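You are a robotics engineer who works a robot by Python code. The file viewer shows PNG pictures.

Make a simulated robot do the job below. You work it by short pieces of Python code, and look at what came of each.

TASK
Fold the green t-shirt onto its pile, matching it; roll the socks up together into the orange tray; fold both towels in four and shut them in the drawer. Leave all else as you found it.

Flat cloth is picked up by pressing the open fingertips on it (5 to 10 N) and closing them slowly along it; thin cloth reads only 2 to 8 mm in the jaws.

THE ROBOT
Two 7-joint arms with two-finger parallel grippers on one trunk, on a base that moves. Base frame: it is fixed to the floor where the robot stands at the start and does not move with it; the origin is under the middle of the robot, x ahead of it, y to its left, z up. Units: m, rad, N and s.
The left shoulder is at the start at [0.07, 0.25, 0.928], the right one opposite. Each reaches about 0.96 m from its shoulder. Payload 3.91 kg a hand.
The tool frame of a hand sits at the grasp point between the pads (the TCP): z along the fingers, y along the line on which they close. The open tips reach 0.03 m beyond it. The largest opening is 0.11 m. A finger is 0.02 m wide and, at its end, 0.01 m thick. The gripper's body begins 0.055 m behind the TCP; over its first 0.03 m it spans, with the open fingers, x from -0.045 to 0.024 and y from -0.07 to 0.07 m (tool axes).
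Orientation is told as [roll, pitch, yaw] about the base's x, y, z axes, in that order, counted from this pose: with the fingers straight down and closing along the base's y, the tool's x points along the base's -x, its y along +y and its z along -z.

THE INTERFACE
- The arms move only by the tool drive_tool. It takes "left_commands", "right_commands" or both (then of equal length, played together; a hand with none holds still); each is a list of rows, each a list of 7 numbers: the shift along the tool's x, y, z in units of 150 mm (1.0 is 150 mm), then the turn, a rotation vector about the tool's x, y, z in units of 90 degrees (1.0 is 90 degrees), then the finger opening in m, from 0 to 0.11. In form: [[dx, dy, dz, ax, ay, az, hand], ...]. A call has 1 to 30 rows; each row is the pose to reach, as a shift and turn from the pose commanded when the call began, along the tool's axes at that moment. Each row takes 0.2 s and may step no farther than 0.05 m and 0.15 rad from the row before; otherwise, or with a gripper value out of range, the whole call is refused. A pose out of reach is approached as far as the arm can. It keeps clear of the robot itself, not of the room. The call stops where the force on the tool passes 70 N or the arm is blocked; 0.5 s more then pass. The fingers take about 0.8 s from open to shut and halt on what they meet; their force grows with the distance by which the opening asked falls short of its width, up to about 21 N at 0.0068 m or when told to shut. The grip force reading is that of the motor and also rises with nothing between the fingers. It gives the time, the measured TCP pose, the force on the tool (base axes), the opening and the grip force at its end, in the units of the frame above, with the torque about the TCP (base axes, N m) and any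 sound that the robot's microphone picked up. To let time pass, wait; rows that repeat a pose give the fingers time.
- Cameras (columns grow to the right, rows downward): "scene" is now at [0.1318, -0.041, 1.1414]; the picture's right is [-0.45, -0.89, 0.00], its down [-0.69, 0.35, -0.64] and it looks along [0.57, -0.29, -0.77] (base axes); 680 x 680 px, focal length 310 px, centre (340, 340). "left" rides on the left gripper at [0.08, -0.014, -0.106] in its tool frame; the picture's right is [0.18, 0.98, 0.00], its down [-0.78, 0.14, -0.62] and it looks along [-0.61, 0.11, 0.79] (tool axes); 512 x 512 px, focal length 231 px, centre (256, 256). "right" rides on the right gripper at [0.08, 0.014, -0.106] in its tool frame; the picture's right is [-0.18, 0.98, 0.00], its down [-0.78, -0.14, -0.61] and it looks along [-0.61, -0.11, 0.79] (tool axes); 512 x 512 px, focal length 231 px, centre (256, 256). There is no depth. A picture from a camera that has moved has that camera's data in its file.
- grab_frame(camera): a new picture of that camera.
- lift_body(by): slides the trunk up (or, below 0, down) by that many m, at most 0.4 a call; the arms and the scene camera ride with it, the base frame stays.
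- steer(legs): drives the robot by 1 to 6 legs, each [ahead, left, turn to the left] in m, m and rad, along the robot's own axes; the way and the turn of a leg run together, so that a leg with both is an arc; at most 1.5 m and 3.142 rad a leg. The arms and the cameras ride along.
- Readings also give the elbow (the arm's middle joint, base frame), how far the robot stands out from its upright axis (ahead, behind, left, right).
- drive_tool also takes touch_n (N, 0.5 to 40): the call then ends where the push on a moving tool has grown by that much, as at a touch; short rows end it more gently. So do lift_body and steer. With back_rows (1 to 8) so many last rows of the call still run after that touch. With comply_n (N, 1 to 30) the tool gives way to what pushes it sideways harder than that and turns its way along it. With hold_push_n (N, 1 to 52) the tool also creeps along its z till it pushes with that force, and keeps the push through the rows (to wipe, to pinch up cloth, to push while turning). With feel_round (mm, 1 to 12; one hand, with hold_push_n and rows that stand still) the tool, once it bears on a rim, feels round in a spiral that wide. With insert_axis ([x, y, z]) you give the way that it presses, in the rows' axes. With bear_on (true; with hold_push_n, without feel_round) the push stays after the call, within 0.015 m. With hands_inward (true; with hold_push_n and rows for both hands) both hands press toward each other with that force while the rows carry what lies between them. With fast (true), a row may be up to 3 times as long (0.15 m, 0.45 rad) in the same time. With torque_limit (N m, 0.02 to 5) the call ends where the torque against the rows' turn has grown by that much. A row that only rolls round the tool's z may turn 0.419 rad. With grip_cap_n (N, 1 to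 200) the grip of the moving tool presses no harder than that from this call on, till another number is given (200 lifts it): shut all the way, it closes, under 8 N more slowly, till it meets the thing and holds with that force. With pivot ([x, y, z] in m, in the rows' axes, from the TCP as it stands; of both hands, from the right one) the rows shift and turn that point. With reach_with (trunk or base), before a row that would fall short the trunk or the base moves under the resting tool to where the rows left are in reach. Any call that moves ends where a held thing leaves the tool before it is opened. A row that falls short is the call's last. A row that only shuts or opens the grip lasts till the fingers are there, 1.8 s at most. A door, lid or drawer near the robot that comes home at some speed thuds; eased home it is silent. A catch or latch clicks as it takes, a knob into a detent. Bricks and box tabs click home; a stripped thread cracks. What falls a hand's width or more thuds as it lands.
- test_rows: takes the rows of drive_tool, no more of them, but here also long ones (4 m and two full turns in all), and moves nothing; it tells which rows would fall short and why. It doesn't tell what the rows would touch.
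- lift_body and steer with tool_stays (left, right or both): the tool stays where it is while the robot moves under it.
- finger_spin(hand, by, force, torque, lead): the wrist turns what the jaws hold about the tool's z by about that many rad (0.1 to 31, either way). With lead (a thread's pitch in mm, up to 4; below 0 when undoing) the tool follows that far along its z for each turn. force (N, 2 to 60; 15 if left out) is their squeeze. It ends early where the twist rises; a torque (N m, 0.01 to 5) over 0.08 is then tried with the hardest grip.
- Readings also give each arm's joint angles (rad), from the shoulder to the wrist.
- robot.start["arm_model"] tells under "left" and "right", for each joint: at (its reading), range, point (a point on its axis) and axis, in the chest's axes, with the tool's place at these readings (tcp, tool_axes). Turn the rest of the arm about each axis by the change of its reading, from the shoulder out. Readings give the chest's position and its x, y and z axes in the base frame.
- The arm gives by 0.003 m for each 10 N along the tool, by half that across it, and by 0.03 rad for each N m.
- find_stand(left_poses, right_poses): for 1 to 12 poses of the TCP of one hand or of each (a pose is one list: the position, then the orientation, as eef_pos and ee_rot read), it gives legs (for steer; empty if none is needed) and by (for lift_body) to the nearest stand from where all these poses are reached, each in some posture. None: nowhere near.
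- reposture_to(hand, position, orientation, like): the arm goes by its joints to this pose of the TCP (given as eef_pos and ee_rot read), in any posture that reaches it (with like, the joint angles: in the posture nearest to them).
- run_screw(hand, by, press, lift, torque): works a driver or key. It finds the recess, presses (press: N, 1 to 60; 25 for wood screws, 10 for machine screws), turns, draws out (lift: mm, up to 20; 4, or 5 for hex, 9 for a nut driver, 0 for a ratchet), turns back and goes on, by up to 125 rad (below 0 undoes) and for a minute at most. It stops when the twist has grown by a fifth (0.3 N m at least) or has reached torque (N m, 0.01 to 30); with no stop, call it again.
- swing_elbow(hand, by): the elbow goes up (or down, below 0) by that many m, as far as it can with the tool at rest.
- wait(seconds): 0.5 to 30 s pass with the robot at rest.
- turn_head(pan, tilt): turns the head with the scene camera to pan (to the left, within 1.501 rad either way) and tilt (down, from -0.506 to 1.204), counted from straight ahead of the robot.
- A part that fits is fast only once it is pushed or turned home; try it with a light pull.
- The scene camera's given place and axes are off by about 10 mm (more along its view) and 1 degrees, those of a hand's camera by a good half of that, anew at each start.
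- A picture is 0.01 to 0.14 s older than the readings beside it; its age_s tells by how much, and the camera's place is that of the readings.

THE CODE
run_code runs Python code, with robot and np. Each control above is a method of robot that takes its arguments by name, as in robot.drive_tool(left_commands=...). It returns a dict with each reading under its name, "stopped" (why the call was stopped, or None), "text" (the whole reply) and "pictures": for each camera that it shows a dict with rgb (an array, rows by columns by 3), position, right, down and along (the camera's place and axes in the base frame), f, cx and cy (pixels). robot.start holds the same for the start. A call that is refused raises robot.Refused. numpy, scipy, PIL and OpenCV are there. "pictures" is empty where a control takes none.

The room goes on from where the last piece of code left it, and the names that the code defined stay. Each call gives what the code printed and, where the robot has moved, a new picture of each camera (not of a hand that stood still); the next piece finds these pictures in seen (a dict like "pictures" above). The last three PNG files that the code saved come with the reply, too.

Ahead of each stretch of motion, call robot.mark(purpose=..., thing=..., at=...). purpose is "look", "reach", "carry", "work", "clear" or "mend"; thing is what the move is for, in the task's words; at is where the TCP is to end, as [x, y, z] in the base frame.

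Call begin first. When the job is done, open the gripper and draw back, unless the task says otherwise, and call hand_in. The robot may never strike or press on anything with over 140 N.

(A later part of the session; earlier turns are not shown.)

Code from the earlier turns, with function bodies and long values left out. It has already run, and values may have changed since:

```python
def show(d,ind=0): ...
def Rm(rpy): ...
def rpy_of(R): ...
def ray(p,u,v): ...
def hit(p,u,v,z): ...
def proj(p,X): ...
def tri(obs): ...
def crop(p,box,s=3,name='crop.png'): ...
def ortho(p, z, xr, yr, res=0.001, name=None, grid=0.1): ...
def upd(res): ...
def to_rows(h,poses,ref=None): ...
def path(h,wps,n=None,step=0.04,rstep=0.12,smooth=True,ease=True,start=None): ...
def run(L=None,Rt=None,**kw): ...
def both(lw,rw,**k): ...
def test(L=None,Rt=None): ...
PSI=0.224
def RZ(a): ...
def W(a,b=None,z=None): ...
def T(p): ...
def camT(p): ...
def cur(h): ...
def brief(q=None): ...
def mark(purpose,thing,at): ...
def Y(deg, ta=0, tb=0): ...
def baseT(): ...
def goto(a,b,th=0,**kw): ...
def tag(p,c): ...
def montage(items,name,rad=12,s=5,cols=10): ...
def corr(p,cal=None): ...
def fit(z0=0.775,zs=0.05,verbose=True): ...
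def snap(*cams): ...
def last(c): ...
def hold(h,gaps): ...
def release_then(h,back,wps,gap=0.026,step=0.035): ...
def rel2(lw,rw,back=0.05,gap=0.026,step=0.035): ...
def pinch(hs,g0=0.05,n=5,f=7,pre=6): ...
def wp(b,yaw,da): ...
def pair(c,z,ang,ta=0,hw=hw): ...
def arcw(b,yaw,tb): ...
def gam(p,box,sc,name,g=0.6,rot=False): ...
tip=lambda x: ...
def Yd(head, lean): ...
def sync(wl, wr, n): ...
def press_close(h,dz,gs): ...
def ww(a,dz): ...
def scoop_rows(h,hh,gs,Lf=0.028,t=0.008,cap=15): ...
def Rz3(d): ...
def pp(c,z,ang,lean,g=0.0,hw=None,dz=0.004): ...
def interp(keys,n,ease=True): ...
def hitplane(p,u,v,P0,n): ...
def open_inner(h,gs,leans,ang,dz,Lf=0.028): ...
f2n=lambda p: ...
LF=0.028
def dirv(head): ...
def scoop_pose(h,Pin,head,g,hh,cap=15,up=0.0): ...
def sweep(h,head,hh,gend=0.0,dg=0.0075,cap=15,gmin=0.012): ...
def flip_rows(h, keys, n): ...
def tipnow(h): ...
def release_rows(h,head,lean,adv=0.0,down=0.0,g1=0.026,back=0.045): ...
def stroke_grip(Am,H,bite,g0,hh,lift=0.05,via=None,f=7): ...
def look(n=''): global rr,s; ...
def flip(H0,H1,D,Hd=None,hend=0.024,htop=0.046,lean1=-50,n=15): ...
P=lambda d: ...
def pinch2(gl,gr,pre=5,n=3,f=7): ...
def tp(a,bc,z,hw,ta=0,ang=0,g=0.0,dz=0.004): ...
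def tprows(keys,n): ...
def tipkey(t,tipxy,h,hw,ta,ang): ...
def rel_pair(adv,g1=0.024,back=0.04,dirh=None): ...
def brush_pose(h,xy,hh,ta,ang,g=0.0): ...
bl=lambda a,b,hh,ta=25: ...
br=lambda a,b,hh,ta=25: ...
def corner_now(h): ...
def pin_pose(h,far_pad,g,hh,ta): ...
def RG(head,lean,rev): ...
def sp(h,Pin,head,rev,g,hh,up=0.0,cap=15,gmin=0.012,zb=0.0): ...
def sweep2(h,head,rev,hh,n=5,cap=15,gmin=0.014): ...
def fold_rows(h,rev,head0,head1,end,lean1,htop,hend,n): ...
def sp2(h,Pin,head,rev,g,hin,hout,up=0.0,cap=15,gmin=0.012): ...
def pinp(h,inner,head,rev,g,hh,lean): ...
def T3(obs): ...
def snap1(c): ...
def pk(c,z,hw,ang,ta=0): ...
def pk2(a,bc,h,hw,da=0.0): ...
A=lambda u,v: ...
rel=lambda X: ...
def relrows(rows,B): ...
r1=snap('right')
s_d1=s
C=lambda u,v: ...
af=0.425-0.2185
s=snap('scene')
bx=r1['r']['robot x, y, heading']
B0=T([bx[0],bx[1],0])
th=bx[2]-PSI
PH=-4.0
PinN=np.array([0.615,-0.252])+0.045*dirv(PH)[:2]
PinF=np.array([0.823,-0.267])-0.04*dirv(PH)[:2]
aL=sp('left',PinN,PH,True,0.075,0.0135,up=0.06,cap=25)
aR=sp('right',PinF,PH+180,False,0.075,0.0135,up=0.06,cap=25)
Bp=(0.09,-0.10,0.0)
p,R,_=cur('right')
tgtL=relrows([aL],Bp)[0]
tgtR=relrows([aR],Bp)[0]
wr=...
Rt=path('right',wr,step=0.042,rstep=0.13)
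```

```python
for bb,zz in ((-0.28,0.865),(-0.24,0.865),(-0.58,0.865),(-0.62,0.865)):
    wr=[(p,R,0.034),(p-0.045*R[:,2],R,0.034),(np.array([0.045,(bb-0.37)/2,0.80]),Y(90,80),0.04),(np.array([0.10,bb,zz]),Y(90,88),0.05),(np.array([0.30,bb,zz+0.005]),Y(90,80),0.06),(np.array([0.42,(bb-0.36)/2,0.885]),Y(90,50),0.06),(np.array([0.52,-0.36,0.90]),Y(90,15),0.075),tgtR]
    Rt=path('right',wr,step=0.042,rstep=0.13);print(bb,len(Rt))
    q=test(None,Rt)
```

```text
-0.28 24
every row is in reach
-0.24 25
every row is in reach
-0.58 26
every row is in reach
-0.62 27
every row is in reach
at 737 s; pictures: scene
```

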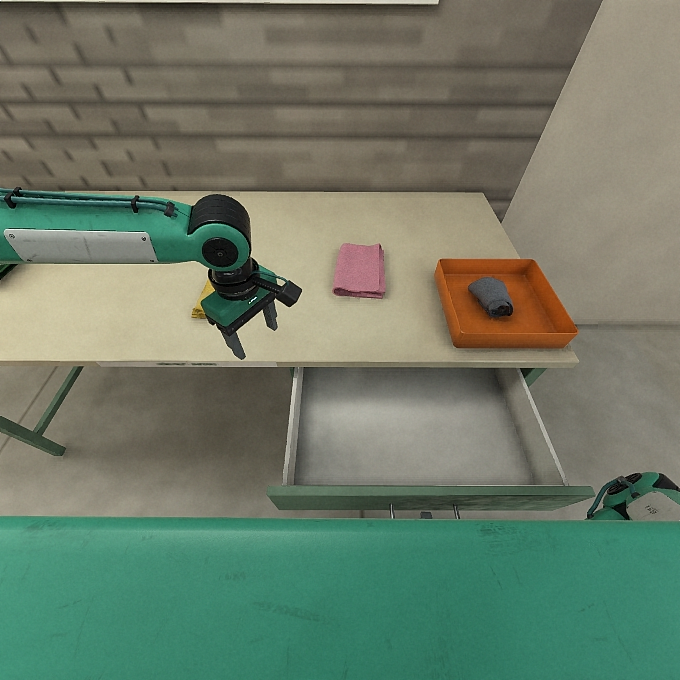

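```python
bb,zz=-0.27,0.875
wr=[(p,R,0.034),(p-0.045*R[:,2],R,0.034),(np.array([0.04,(bb-0.37)/2,0.805]),Y(90,80),0.04),(np.array([0.085,bb,zz]),Y(90,88),0.05),(np.array([0.30,bb,zz+0.005]),Y(90,80),0.06),(np.array([0.42,(bb-0.36)/2,0.89]),Y(90,50),0.06),(np.array([0.52,-0.36,0.905]),Y(90,15),0.075),tgtR]
Rt=path('right',wr[1:],step=0.04,rstep=0.125,start=(p,R,0.034))
Rt=[(p,R,0.024),(p,R,0.034)]+Rt
for i,x in enumerate(Rt): print(i,x[0].round(3),end='; ')
q=test(None,Rt); assert 'every row' in q['text']
mark('clear','drawer',Rt[10][0])
q=run(None,Rt[:11]); brief()
RT_rest=Rt[11:]
```

```text
0 [ 0.08  -0.371  0.699]; 1 [ 0.08  -0.371  0.699]; 2 [ 0.059 -0.37   0.71 ]; 3 [ 0.043 -0.359  0.736]; 4 [ 0.04  -0.341  0.769]; 5 [ 0.043 -0.321  0.802]; 6 [ 0.057 -0.301  0.832]; 7 [ 0.077 -0.282  0.859]; 8 [ 0.107 -0.272  0.873]; 9 [ 0.145 -0.27   0.876]; 10 [ 0.184 -0.27   0.877]; 11 [ 0.224 -0.27   0.878]; 12 [ 0.264 -0.27   0.879]; 13 [ 0.301 -0.273  0.88 ]; 14 [ 0.331 -0.282  0.883]; 15 [ 0.36  -0.292  0.885]; 16 [ 0.388 -0.303  0.887]; 17 [ 0.415 -0.313  0.89 ]; 18 [ 0.438 -0.323  0.893]; 19 [ 0.458 -0.332  0.896]; 20 [ 0.479 -0.341  0.899]; 21 [ 0.499 -0.35   0.902]; 22 [ 0.52  -0.358  0.904]; 23 [ 0.545 -0.36   0.903]; 24 [ 0.571 -0.361  0.9  ]; 25 [ 0.598 -0.361  0.897]; 26 [ 0.611 -0.362  0.896]; every row is in reach
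t 740.9 stopped None baseT [-0.125 -0.199] 0.006 chestz 1.1635
  left [ 0.3449 -0.048   0.98  ] [0.002 0.002 0.958] F [ 0.7 -0.2 -0.2] gap 0.0698 gf 0.2 elb [0.24 0.3  1.23]
  right [ 0.1822 -0.2664  0.876 ] [-1.471 -0.005  1.586] F [-1.   0.9  0.9] gap 0.0547 gf 0.1 elb [-0.01 -0.63  0.81]
  >> right joints allow a turn about the tool's z of: [3.316, -2.793]
at 741 s; pictures: scene, right
```

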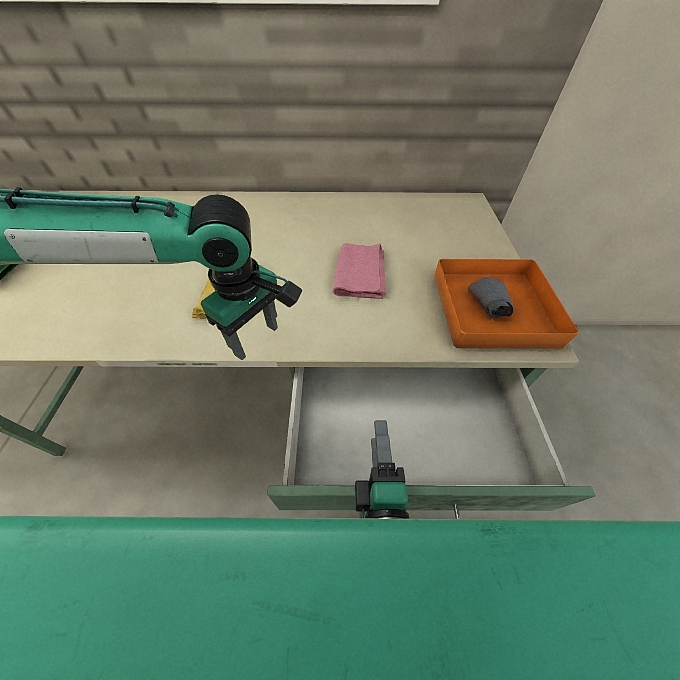

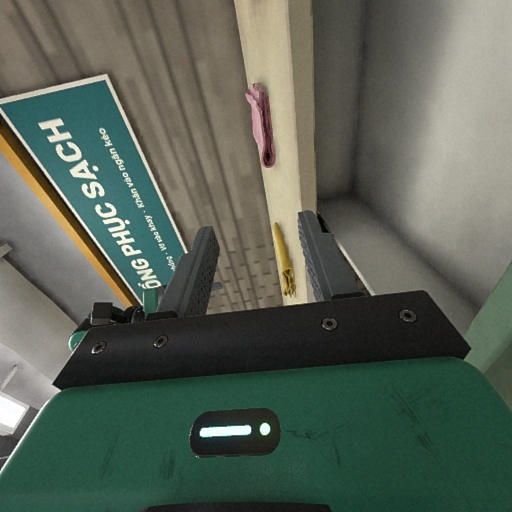

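```python
mark('reach','pink towel',aR[0])
q=upd(robot.lift_body(by=0.09)); brief()
Bp=(0.12,-0.10,0.0)
tgtL=relrows([aL],Bp)[0]; tgtR=relrows([aR],Bp)[0]
Rt=path('right',[(np.array([0.32,-0.275,0.97]),Y(90,78),0.06),(np.array([0.44,-0.32,0.965]),Y(90,50),0.06),(np.array([0.53,-0.355,0.94]),Y(90,15),0.075),(tgtR[0]+[0,0,0.015],tgtR[1],0.075)],step=0.04,rstep=0.125)
print(len(Rt)); q=test(None,Rt)
```

```text
t 742.6 stopped None baseT [-0.125 -0.199] 0.006 chestz 1.2528
  left [ 0.3452 -0.0481  1.0692] [0.002 0.002 0.958] F [ 1.3  0.1 -0.1] gap 0.0698 gf 0.1 elb [0.25 0.3  1.32]
  right [ 0.1824 -0.2661  0.9659] [-1.471 -0.005  1.586] F [-1.   0.3  1.1] gap 0.0547 gf 0.0 elb [-0.01 -0.63  0.9 ]
17
every row is in reach
at 743 s; pictures: scene, right, left
```

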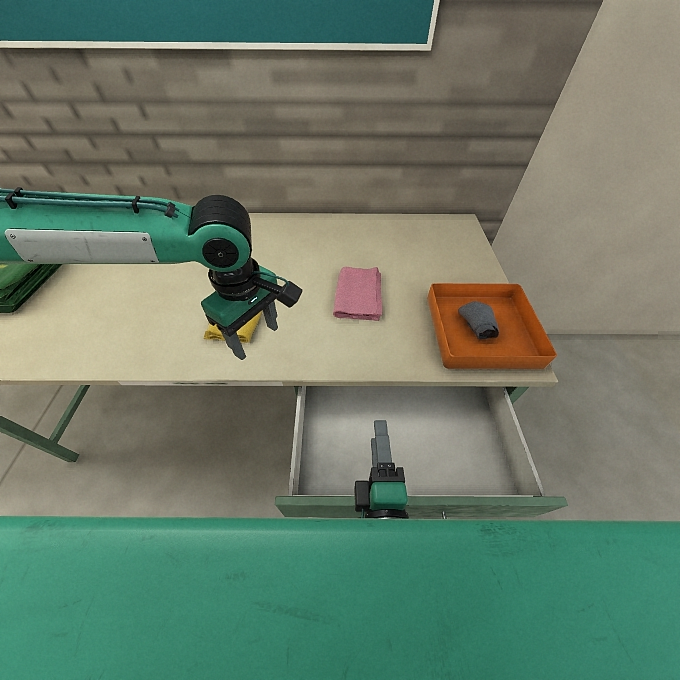

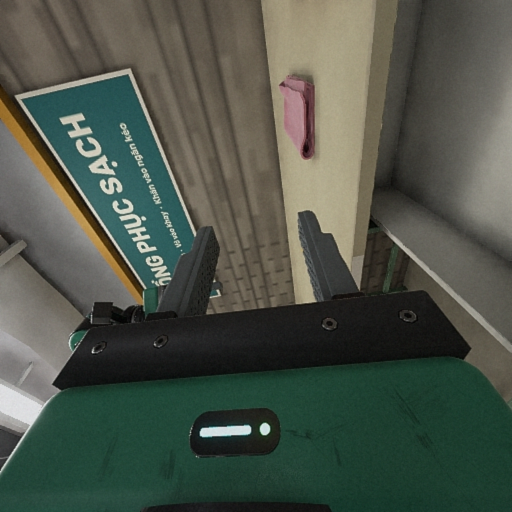

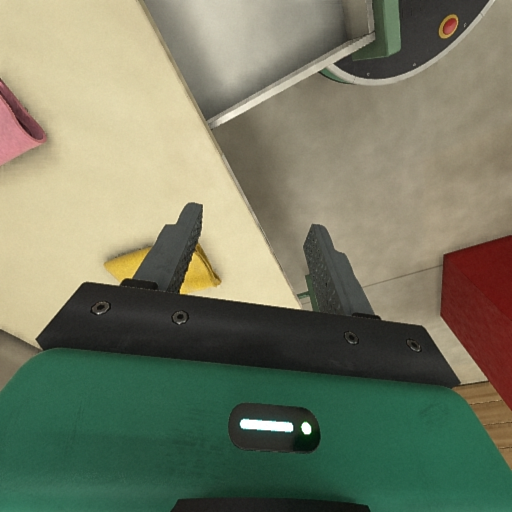

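```python
Lm=path('left',[(np.array([0.37,-0.22,0.97]),Y(75,5),0.075),(tgtL[0]+[0,0,0.015],tgtL[1],0.075)],n=11)
L=hold('left',[0.07]*8)+Lm; Rt2=Rt+[Rt[-1]]*2
q=test(L,Rt2)
# closed poses
cL=sp('left',PinN,PH,True,0.015,0.0135,cap=25); cR=sp('right',PinF,PH+180,False,0.015,0.0135,cap=25)
q=test(L+relrows([cL],Bp),Rt2+relrows([cR],Bp))
```

```text
left hand would fall short: row 19 (row 19: the arm would meet the other arm; short by 0.011 m and 0.017 rad; another posture of the arm reaches the last pose; with reach_with the robot looks for a place from which the rows are in reach)
left hand would fall short: row 19, 20 (row 19: the arm would meet the other arm; short by 0.011 m and 0.017 rad; another posture of the arm reaches the last pose; with reach_with the robot looks for a place from which the rows are in reach)
at 743 s; pictures: scene
```

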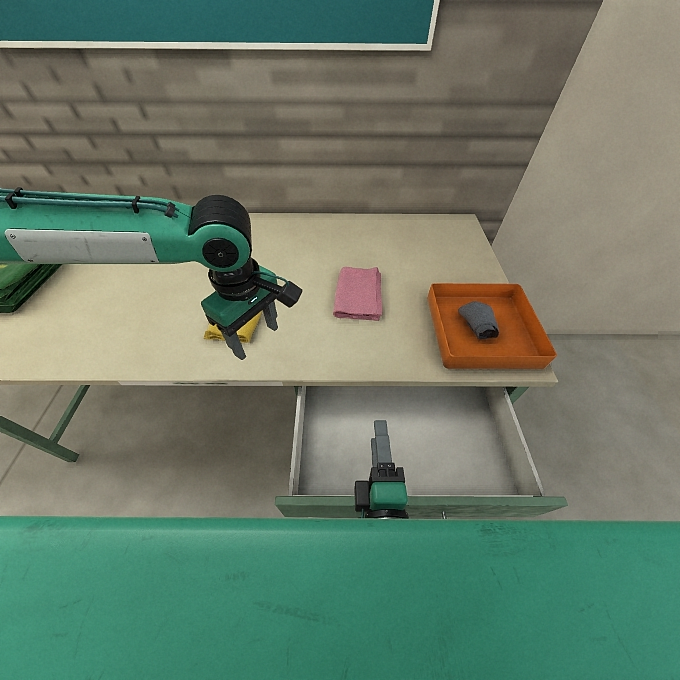

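```python
Bp=(0.12,-0.13,0.0)
tgtL=relrows([aL],Bp)[0]; tgtR=relrows([aR],Bp)[0]
Rt=path('right',[(np.array([0.32,-0.275,0.97]),Y(90,78),0.06),(np.array([0.44,-0.30,0.965]),Y(90,50),0.06),(np.array([0.53,-0.325,0.94]),Y(90,15),0.075),(tgtR[0]+[0,0,0.015],tgtR[1],0.075)],step=0.04,rstep=0.125)
Lm=path('left',[(tgtL[0]+[-0.005,0.08,0.04],Y(80,8),0.075)],n=8)
L=hold('left',[0.07]*(len(Rt)-8))+Lm
q=test(L,Rt); assert 'every row' in q['text']
q=run(L,Rt); brief()
```

```text
every row is in reach
t 746.5 stopped None baseT [-0.125 -0.199] 0.006 chestz 1.2533
  left [ 0.3691 -0.2392  0.9326] [-0.133 -0.026  1.398] F [1.  0.4 0.3] gap 0.0731 gf 0.1 elb [0.33 0.13 1.18]
  right [ 0.5803 -0.334   0.9103] [ 0.164 -0.002  1.504] F [-0.2 -0.1  0.3] gap 0.0756 gf 0.1 elb [ 0.28 -0.5   1.04]
  >> left joints allow a turn about the tool's z of: [6.109, 0.0]
  >> right joints allow a turn about the tool's z of: [4.189, -2.094]
at 746 s; pictures: scene, right, left
```

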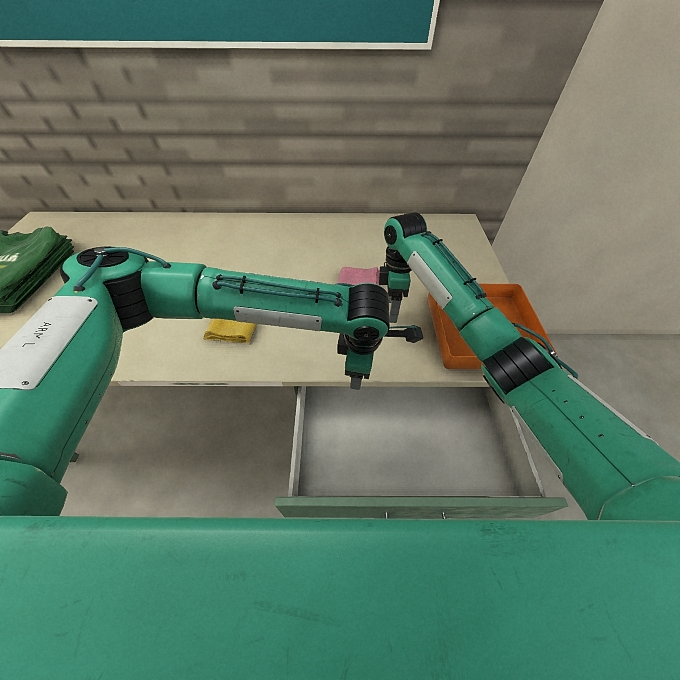

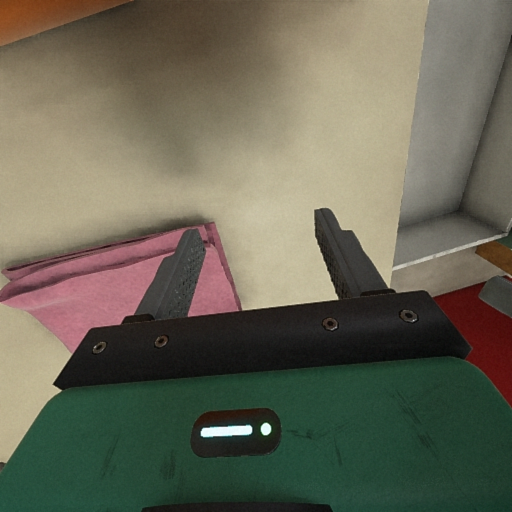

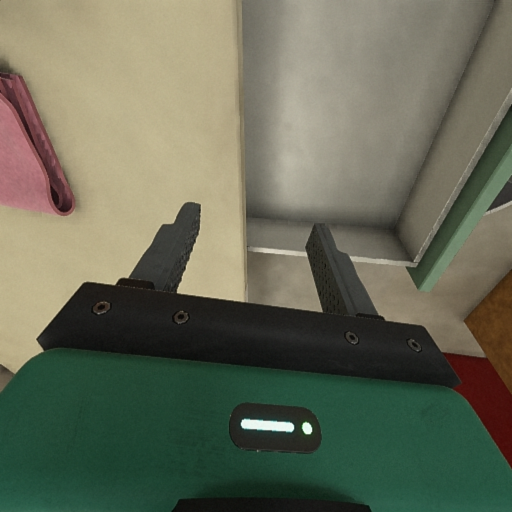

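```python
s3,l3,r3=snap('scene','left','right')
gam(l3,(230,0,512,300),3,'a.png',0.6); gam(r3,(380,100,512,300),5,'b.png',0.6)
q=test(relrows([aL,cL],Bp),relrows([aR,cR],Bp))
```

```text
left hand would fall short: row 1 (row 1: the arm would meet the other arm; short by 0.007 m and 0.017 rad; another posture of the arm reaches the last pose; with reach_with the robot looks for a place from which the rows are in reach)
at 746 s; pictures: scene, a.png, b.png
```

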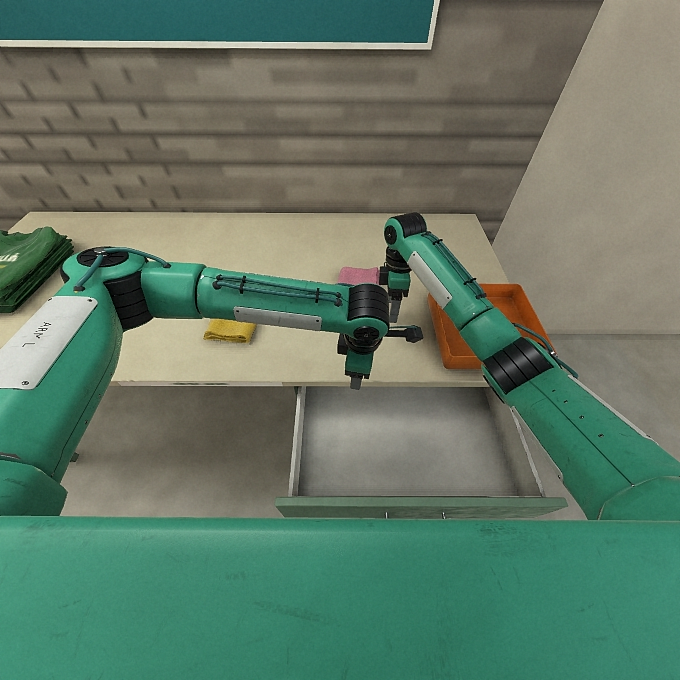

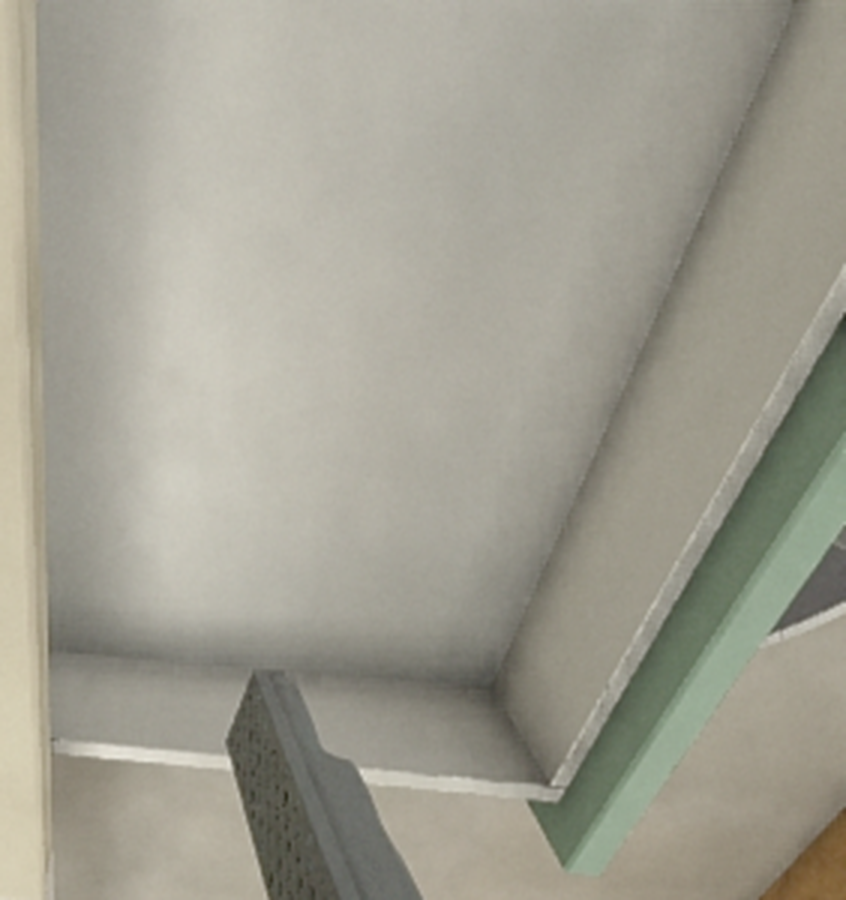

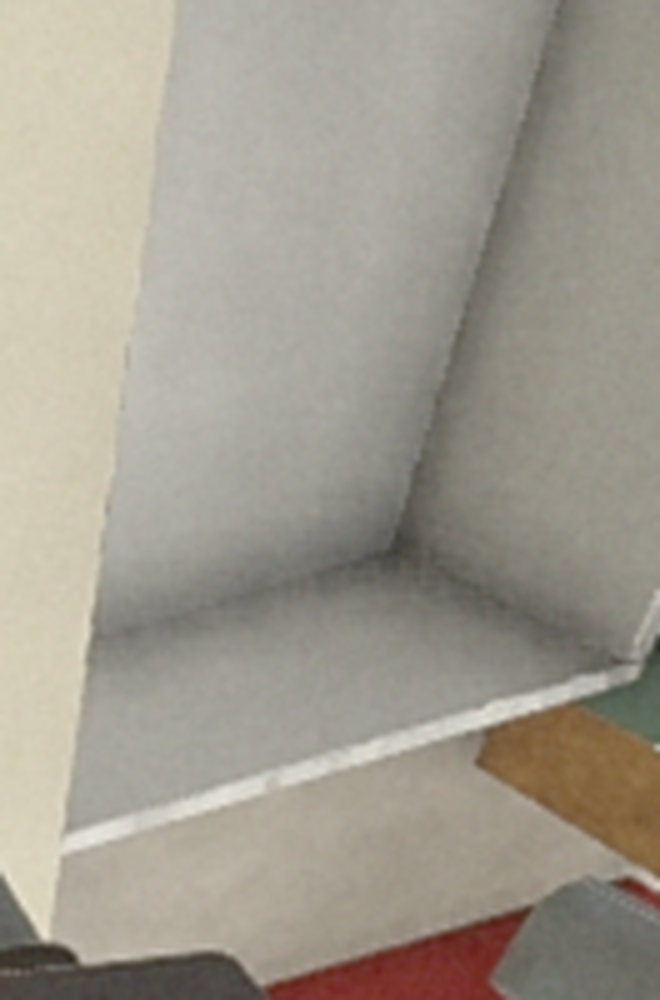

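```python
LA=lambda u,v:(l3,230+u/3,v/3); RB=lambda u,v:(r3,380+u/5,100+v/5)
print('floor corner',tri([LA(495,690),RB(395,547)]))
print('top corner',tri([LA(548,787),RB(628,662)]))
for z in (0.625,0.635,0.645): print(z,hit(*LA(495,690),z).round(3),hit(*LA(795,0),z).round(3),hit(*LA(55,652),z).round(3))
for z in (0.73,0.74,0.75): print(z,hit(*LA(548,787),z).round(3),hit(*LA(55,740),z).round(3),hit(*LA(843,268),z).round(3))
print(hit(*LA(567,866),0.772),hit(*LA(598,874),0.772),hit(*LA(35,0),0.80),hit(*LA(50,800),0.80))
for Bq in ((0.12,-0.17,0),(0.12,-0.2,0),(0.12,-0.13,0.15),(0.12,-0.2,-0.1)):
    print(Bq);q=test(relrows([aL,cL],Bq),relrows([aR,cR],Bq))
```

```text
floor corner (array([ 0.13614953, -0.08399475,  0.62442743]), [array([-0.3,  0.3]), array([ 0.1, -0.4])])
top corner (array([ 0.14458105, -0.08912975,  0.72944497]), [array([-0., -0.]), array([-0., -0.])])
0.625 [ 0.136 -0.085  0.625] [ 0.14  -0.387  0.625] [ 0.423 -0.088  0.625]
0.635 [ 0.141 -0.091  0.635] [ 0.145 -0.385  0.635] [ 0.421 -0.094  0.635]
0.645 [ 0.147 -0.096  0.645] [ 0.15  -0.383  0.645] [ 0.419 -0.099  0.645]
0.73 [ 0.145 -0.09   0.73 ] [ 0.406 -0.092  0.73 ] [ 0.144 -0.309  0.73 ]
0.74 [ 0.152 -0.097  0.74 ] [ 0.404 -0.099  0.74 ] [ 0.151 -0.31   0.74 ]
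0.75 [ 0.158 -0.104  0.75 ] [ 0.402 -0.106  0.75 ] [ 0.158 -0.31   0.75 ]
[ 0.14542423 -0.07390905  0.772     ] [ 0.1297419  -0.07067405  0.772     ] [ 0.39648509 -0.35970788  0.8       ] [ 0.39634936 -0.10855872  0.8       ]
(0.12, -0.17, 0)
every row is in reach
(0.12, -0.2, 0)
every row is in reach
(0.12, -0.13, 0.15)
every row is in reach
(0.12, -0.2, -0.1)
right hand would fall short: row 2 (row 2: joint 4 at its end (1 is at the shoulder); short by 0.01 m and 0.052 rad; the last pose is in reach with the trunk moved by -0.05 m; with reach_with the robot looks for a place from which the rows are in reach)
at 746 s; pictures: scene
```

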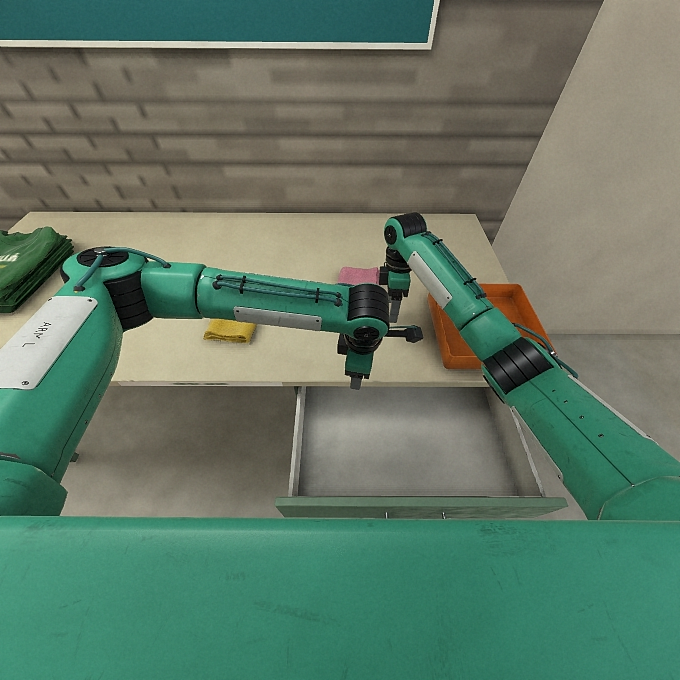

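```python
q=goto(0.112,-0.18,0); brief()
aL=sp('left',PinN,PH,True,0.075,0.0135,up=0.035,cap=25); aR=sp('right',PinF,PH+180,False,0.075,0.0135,up=0.035,cap=25)
L,Rt=sync([(aL[0]+[0,0.005,0.025],aL[1],0.075),aL],[(aR[0]+[0,-0.005,0.025],aR[1],0.075),aR],6)
q=test(L+[cL],Rt+[cR]); assert 'every row' in q['text']
q=run(L,Rt); brief()
s,l,r=snap('scene','left','right')
```

```text
t 748.6 stopped None baseT [ 0.112 -0.182] 0.002 chestz 1.2533
  left [ 0.6034 -0.221   0.9339] [-0.138 -0.026  1.395] F [ 1.3  0.2 -0.2] gap 0.0731 gf 0.1 elb [0.57 0.15 1.18]
  right [ 0.8152 -0.3163  0.9119] [0.164 0.    1.504] F [0.1 0.7 0.6] gap 0.0756 gf 0.1 elb [ 0.52 -0.49  1.04]
every row is in reach
t 751.0 stopped None baseT [ 0.112 -0.182] 0.002 chestz 1.2532
  left [ 0.62   -0.2518  0.8663] [-0.161  0.002  1.502] F [ 1.1 -0.  -0.1] gap 0.0731 gf 0.1 elb [0.53 0.12 1.06]
  right [ 0.8256 -0.2667  0.8714] [0.164 0.    1.504] F [ 0.4  0.7 -0.2] gap 0.0756 gf 0.1 elb [ 0.52 -0.44  1.04]
  >> left joints allow a turn about the tool's z of: [6.109, -0.698]
  >> right joints allow a turn about the tool's z of: [0.524, -2.094]
at 751 s; pictures: scene, right, left
```

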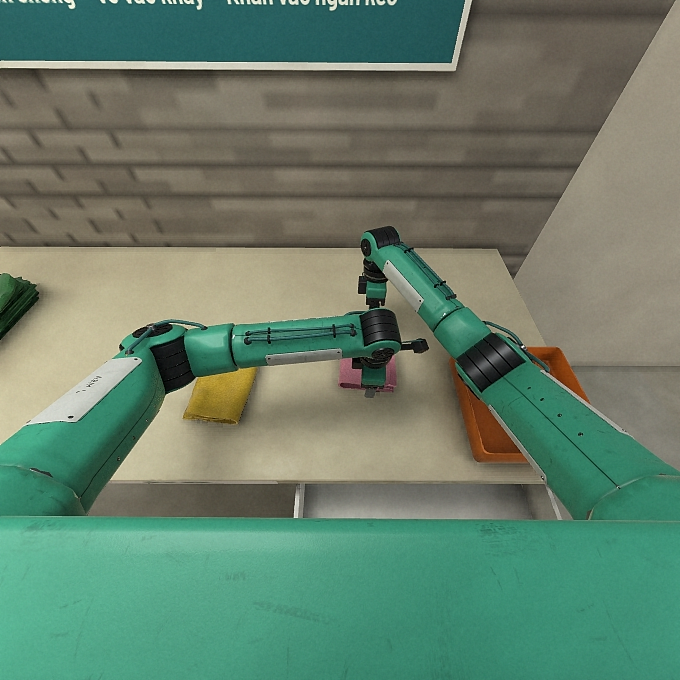

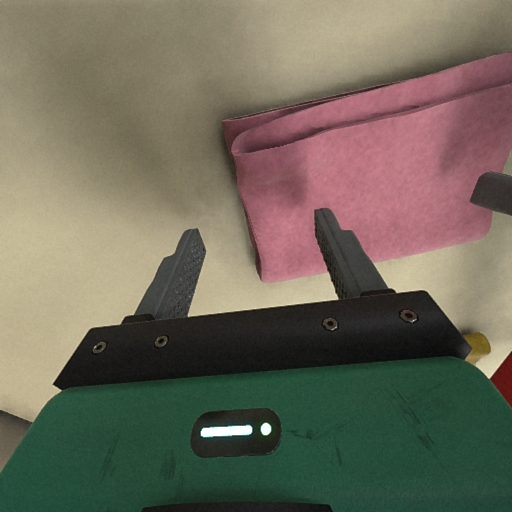

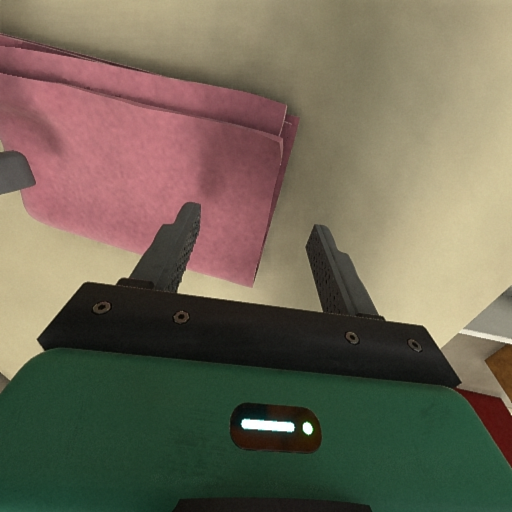

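```python
print('near bottom',hit(l,299,117,0.803).round(3),hit(l,276,205,0.803).round(3),'top',hit(l,282,139,0.815).round(3),hit(l,277,190,0.815).round(3),hit(l,253,287,0.818).round(3))
print('far',hit(r,223,121,0.808).round(3),hit(r,233,152,0.825).round(3),hit(r,241,200,0.815).round(3),hit(r,262,281,0.818).round(3))
print(PinN,PinF)
```

```text
near bottom [ 0.608 -0.314  0.803] [ 0.612 -0.253  0.803] top [ 0.616 -0.302  0.815] [ 0.613 -0.269  0.815] [ 0.619 -0.174  0.818]
far [ 0.822 -0.332  0.808] [ 0.822 -0.317  0.825] [ 0.826 -0.282  0.815] [ 0.83  -0.201  0.818]
[ 0.65989038 -0.25513904] [ 0.78309744 -0.26420974]
at 751 s; pictures: none, as the robot has not moved
```

```python
bL=sp('left',PinN,PH,True,0.075,0.0135,up=0.003,cap=25); bR=sp('right',PinF,PH+180,False,0.075,0.0135,up=0.003,cap=25)
L,Rt=sync([bL],[bR],4)
q=run(L,Rt)
q=run(hold('left',[0.075]*4),hold('right',[0.075]*4),hold_push_n=6); brief()
sL=sweep2('left',PH,True,0.0135,n=7,cap=23,gmin=0.018); sR=sweep2('right',PH+180,False,0.0135,n=7,cap=23,gmin=0.018)
q=test(sL,sR); assert 'every row' in q['text']
q=run(sL,sR,hold_push_n=6); brief()
s,l,r=snap('scene','left','right')
gam(l,(100,100,380,330),4,'l0.png',0.6);gam(r,(130,100,410,330),4,'r0.png',0.6)
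```

```text
t 753.2 stopped None baseT [ 0.112 -0.182] 0.002 chestz 1.2536
  left [ 0.6187 -0.252   0.8328] [-1.610e-01  1.000e-03  1.499e+00] F [-0.5  1.3  7.2] gap 0.0734 gf 0.2 elb [0.5  0.11 1.02]
  right [ 0.8243 -0.2666  0.837 ] [ 0.165 -0.002  1.497] F [-0.6  0.2  4.1] gap 0.0752 gf 0.0 elb [ 0.52 -0.43  1.04]
  >> left joints allow a turn about the tool's z of: [6.283, -0.698]
  >> right joints allow a turn about the tool's z of: [1.396, -2.094]
every row is in reach
t 756.1 stopped None baseT [ 0.112 -0.182] 0.002 chestz 1.2535
  left [ 0.6405 -0.2541  0.8319] [-0.405 -0.003  1.5  ] F [-0.9  1.   5.7] gap 0.0115 gf 20.4 elb [0.5  0.12 1.02]
  right [ 0.8009 -0.2649  0.8345] [0.401 0.    1.499] F [2.3 0.3 5.3] gap 0.0148 gf 19.6 elb [ 0.53 -0.41  1.06]
  >> left joints allow a turn about the tool's z of: [6.283, -0.698]
  >> right joints allow a turn about the tool's z of: [4.189, -1.92]
at 756 s; pictures: scene, right, left, l0.png, r0.png
```

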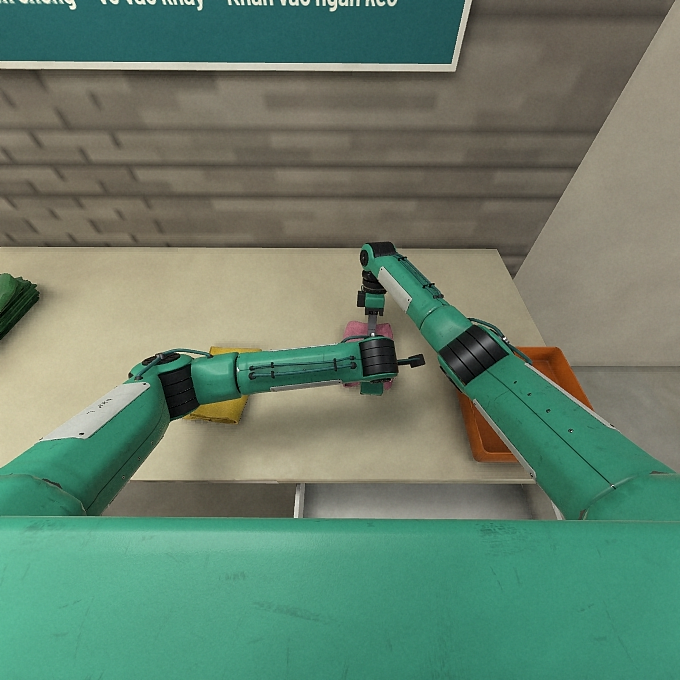

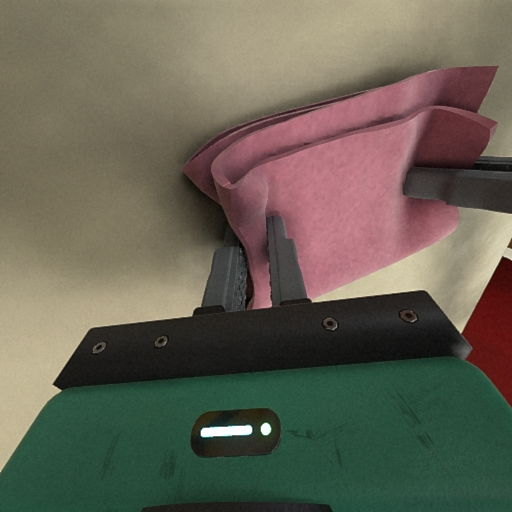

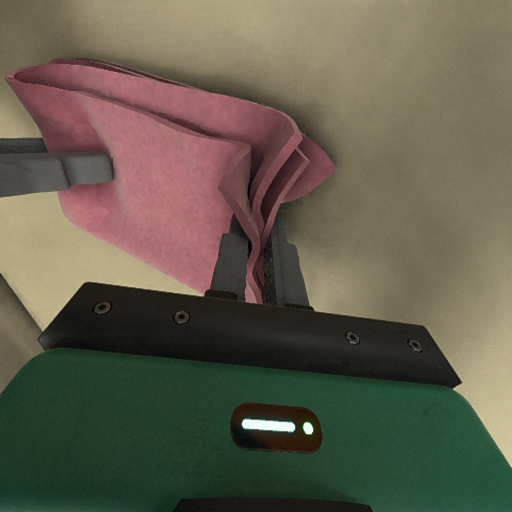

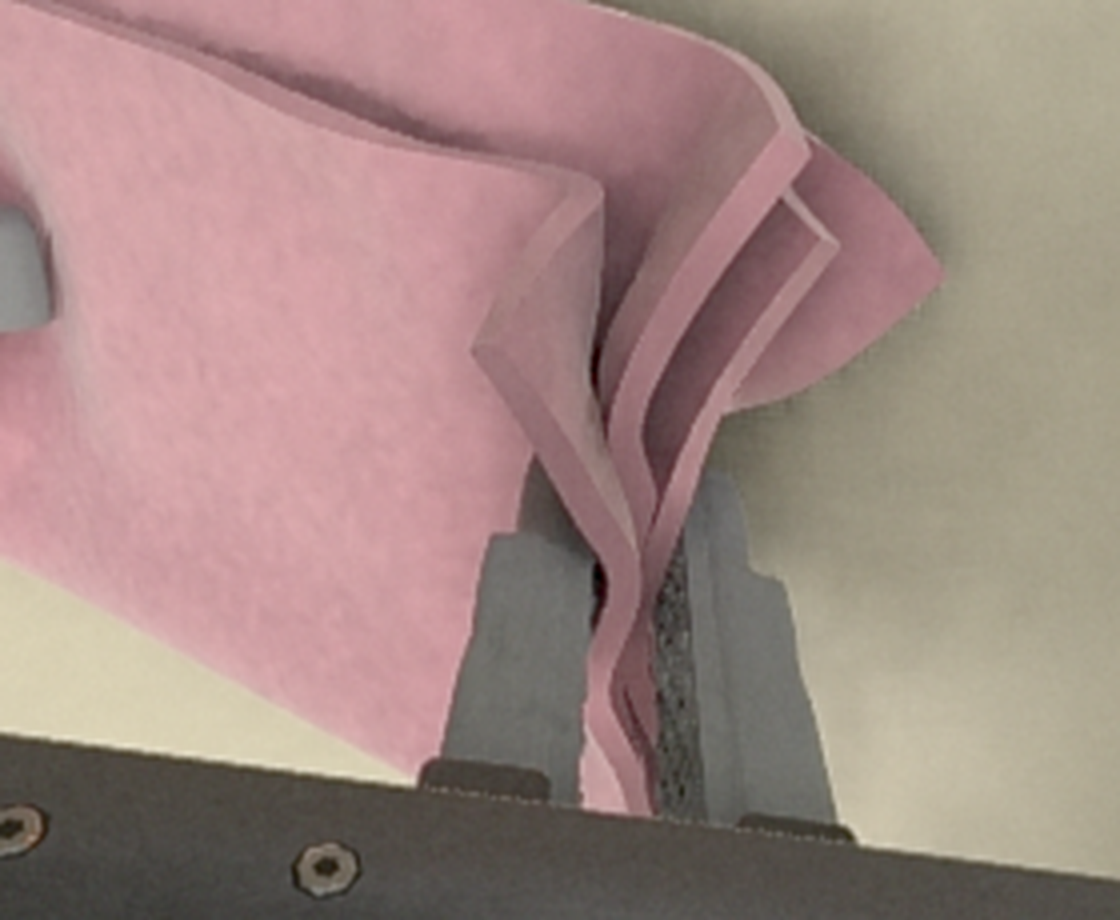

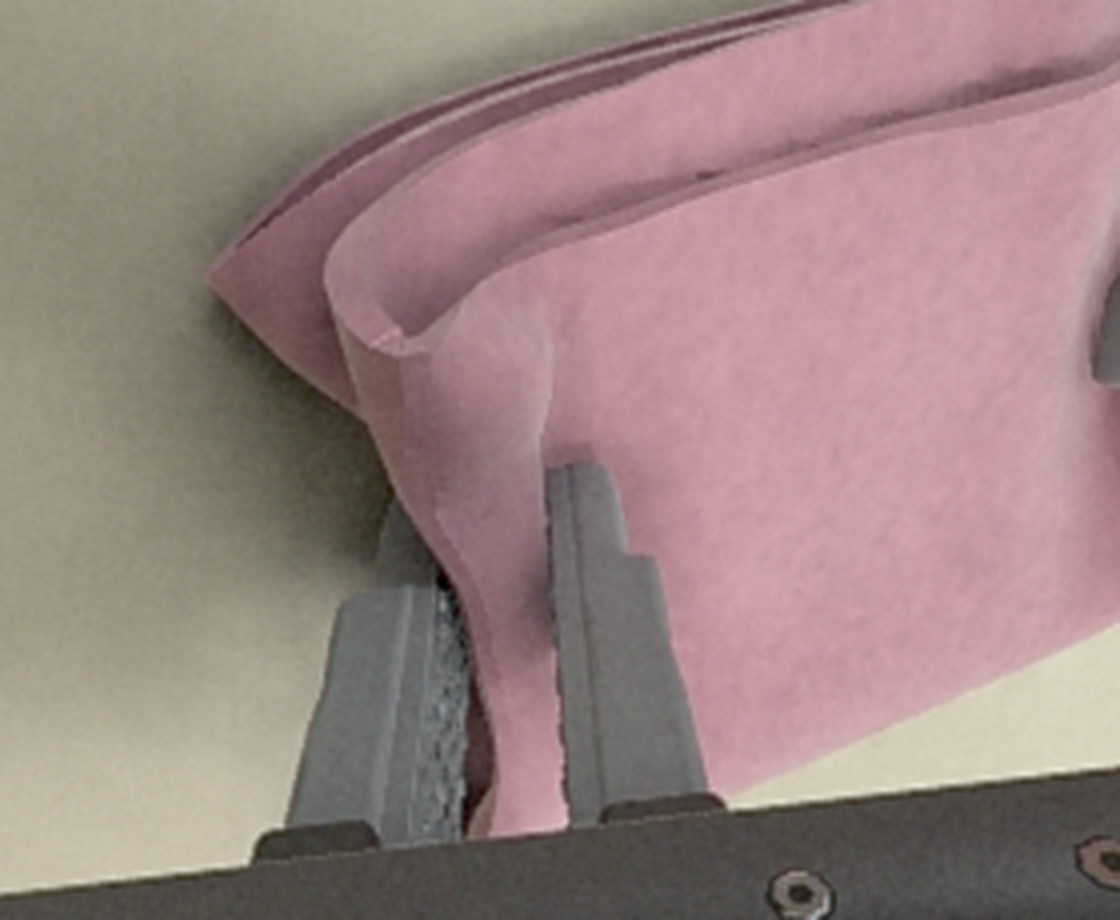

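```python
def hp(a,b,z,psi,lL,lR,half,sgn=1,dz=0.003):
    d=dirv(psi); c=np.array([a,b,z]); RL=RG(psi,lL,sgn>0); RR=RG(psi+180,lR,sgn<0)
    return (c-half*d-LF*RL[:,2],RL,0.0),(c+half*d+[0,0,dz]-LF*RR[:,2],RR,0.0)
def hprows(keys,n):
    K=interp(keys,n); PP=[hp(*k) for k in K]; return [x[0] for x in PP],[x[1] for x in PP]
tl=cur('left')[0]+LF*cur('left')[1][:,2]; tr=cur('right')[0]+LF*cur('right')[1][:,2]; c=(tl+tr)/2; half=np.linalg.norm((tr-tl)[:2])/2
print(tl,tr,half)
L,Rt=hprows([(0,c[0],c[1],tl[2],PH,23,23,half),(1,c[0]-0.015,c[1],tl[2]+0.07,PH,22,22,half)],6)
q=test(L,Rt); assert 'every row' in q['text']
mark('carry','pink towel',(0.28,-0.43,0.67))
q=run(L,Rt); brief()
s,l,r=snap('scene','left','right')
gam(l,(0,30,400,330),3,'l0.png',0.6);gam(r,(112,30,512,330),3,'r0.png',0.6)
```

```text
[ 0.65146437 -0.25481697  0.80616525] [ 0.78996083 -0.26413111  0.80872121] 0.0694046538337502
every row is in reach
t 757.8 stopped None baseT [ 0.112 -0.182] 0.002 chestz 1.2539
  left [ 0.6272 -0.2537  0.8994] [-0.384  0.002  1.502] F [ 1.2 -0.1 -0.5] gap 0.0108 gf 19.7 elb [0.48 0.1  0.99]
  right [ 0.785  -0.2649  0.9031] [0.381 0.    1.506] F [-0.   0.3 -0.4] gap 0.0144 gf 19.5 elb [ 0.53 -0.45  1.05]
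  >> left joints allow a turn about the tool's z of: [6.283, -0.698]
  >> right joints allow a turn about the tool's z of: [3.84, -2.094]
at 758 s; pictures: scene, right, left, l0.png, r0.png
```

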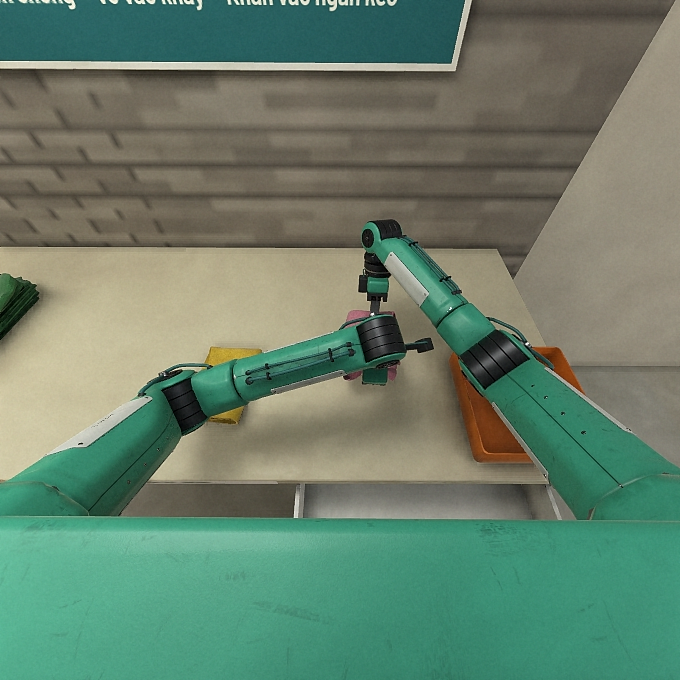

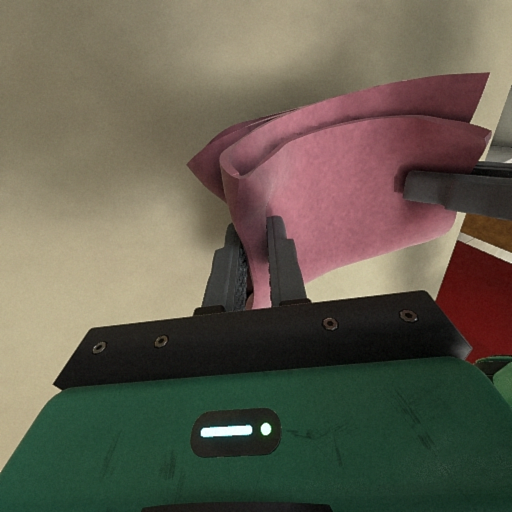

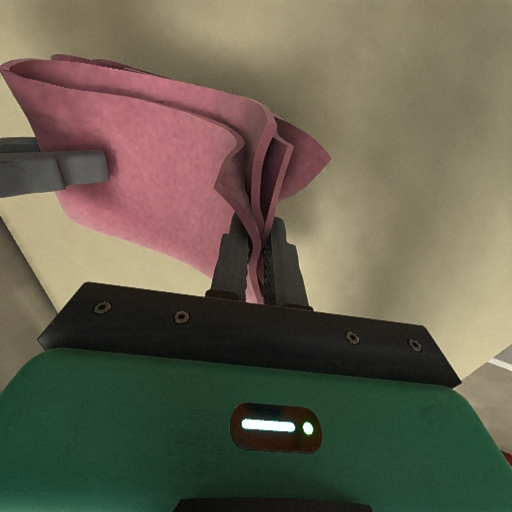

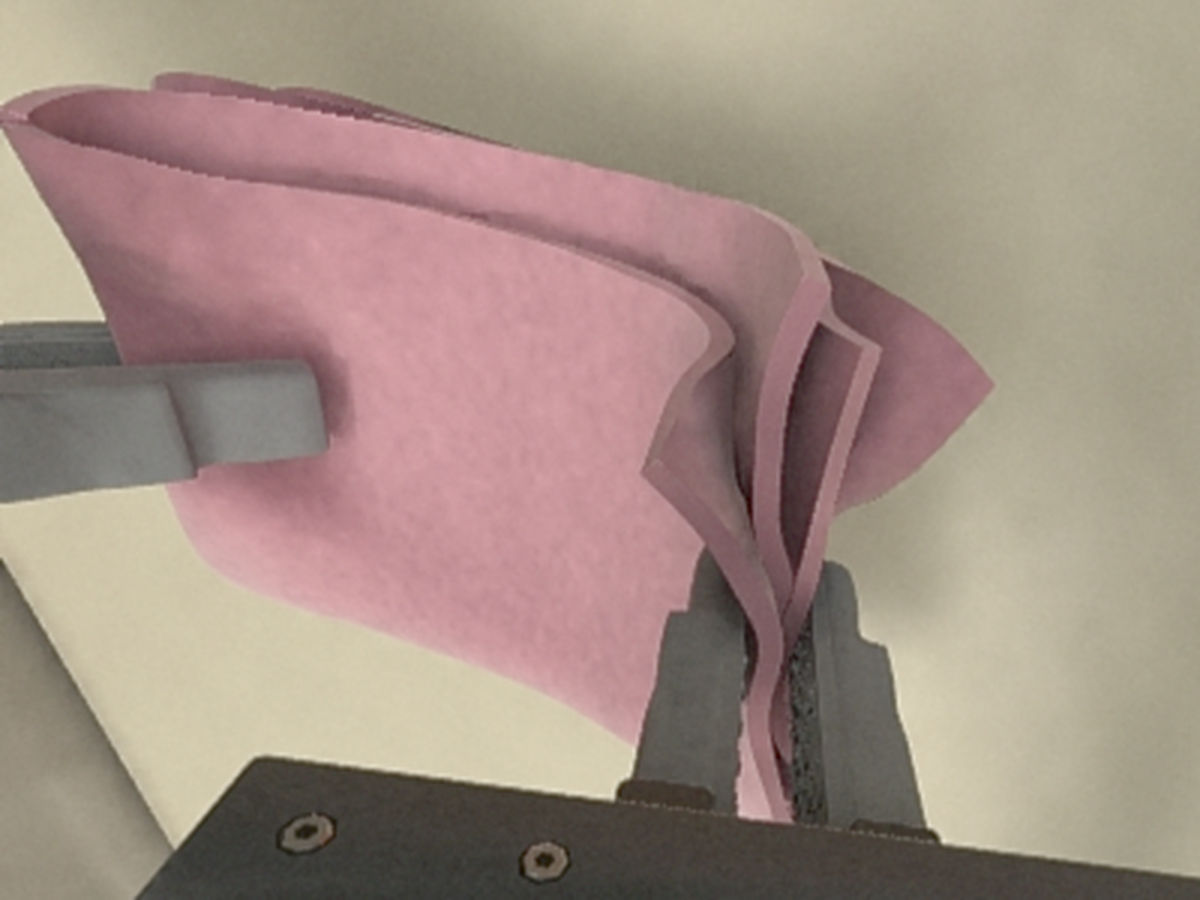

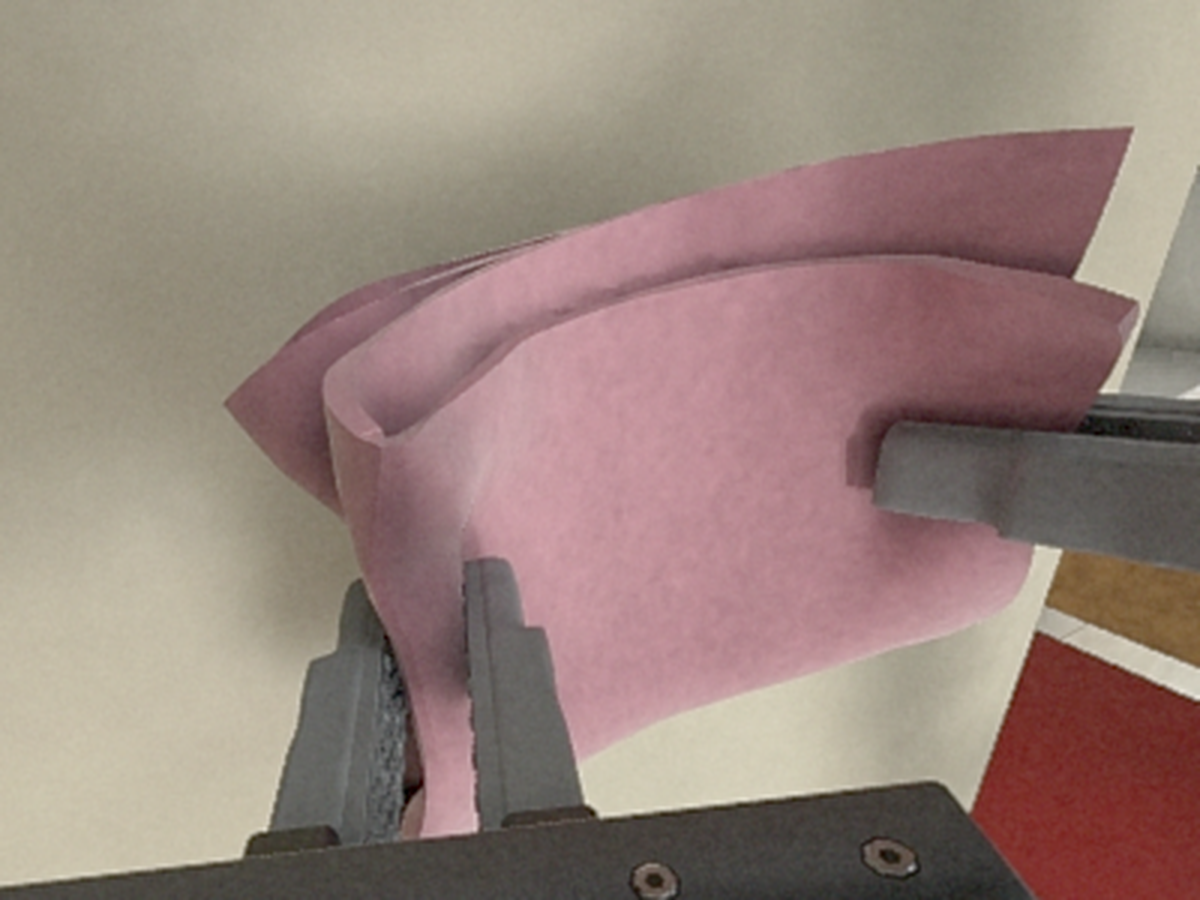

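```python
k0=(c[0]-0.015,c[1],tl[2]+0.07,PH,22,22,half)
L,Rt=hprows([(0,*k0),(0.35,0.65,-0.262,0.905,-30,22,19,half),(1,0.53,-0.28,0.92,-90,24,10,half)],17)
q=test(L,Rt); assert 'every row' in q['text']
Bd=(-0.115,-0.345,0)
dn=[hp(0.285,-0.48,z,-90,25,3,half) for z in (0.85,0.75,0.645)]
q=test(L+relrows([x[0] for x in dn],Bd),Rt+relrows([x[1] for x in dn],Bd)); assert 'every row' in q['text']
q=run(L,Rt); brief()
```

```text
every row is in reach
every row is in reach
t 761.7 stopped None baseT [ 0.112 -0.182] 0.002 chestz 1.2532
  left [ 0.5302 -0.2     0.9458] [-0.417  0.005  0.001] F [ 1.1 -0.4 -0.3] gap 0.0104 gf 19.2 elb [0.48 0.24 1.06]
  right [ 0.5292 -0.3544  0.9515] [ 0.171  0.003 -0.004] F [-0.   1.3  0.3] gap 0.0119 gf 14.6 elb [ 0.37 -0.71  1.03]
  >> left joints allow a turn about the tool's z of: [4.712, -1.92]
  >> right joints allow a turn about the tool's z of: [1.92, -4.363]
at 762 s; pictures: scene, right, left
```

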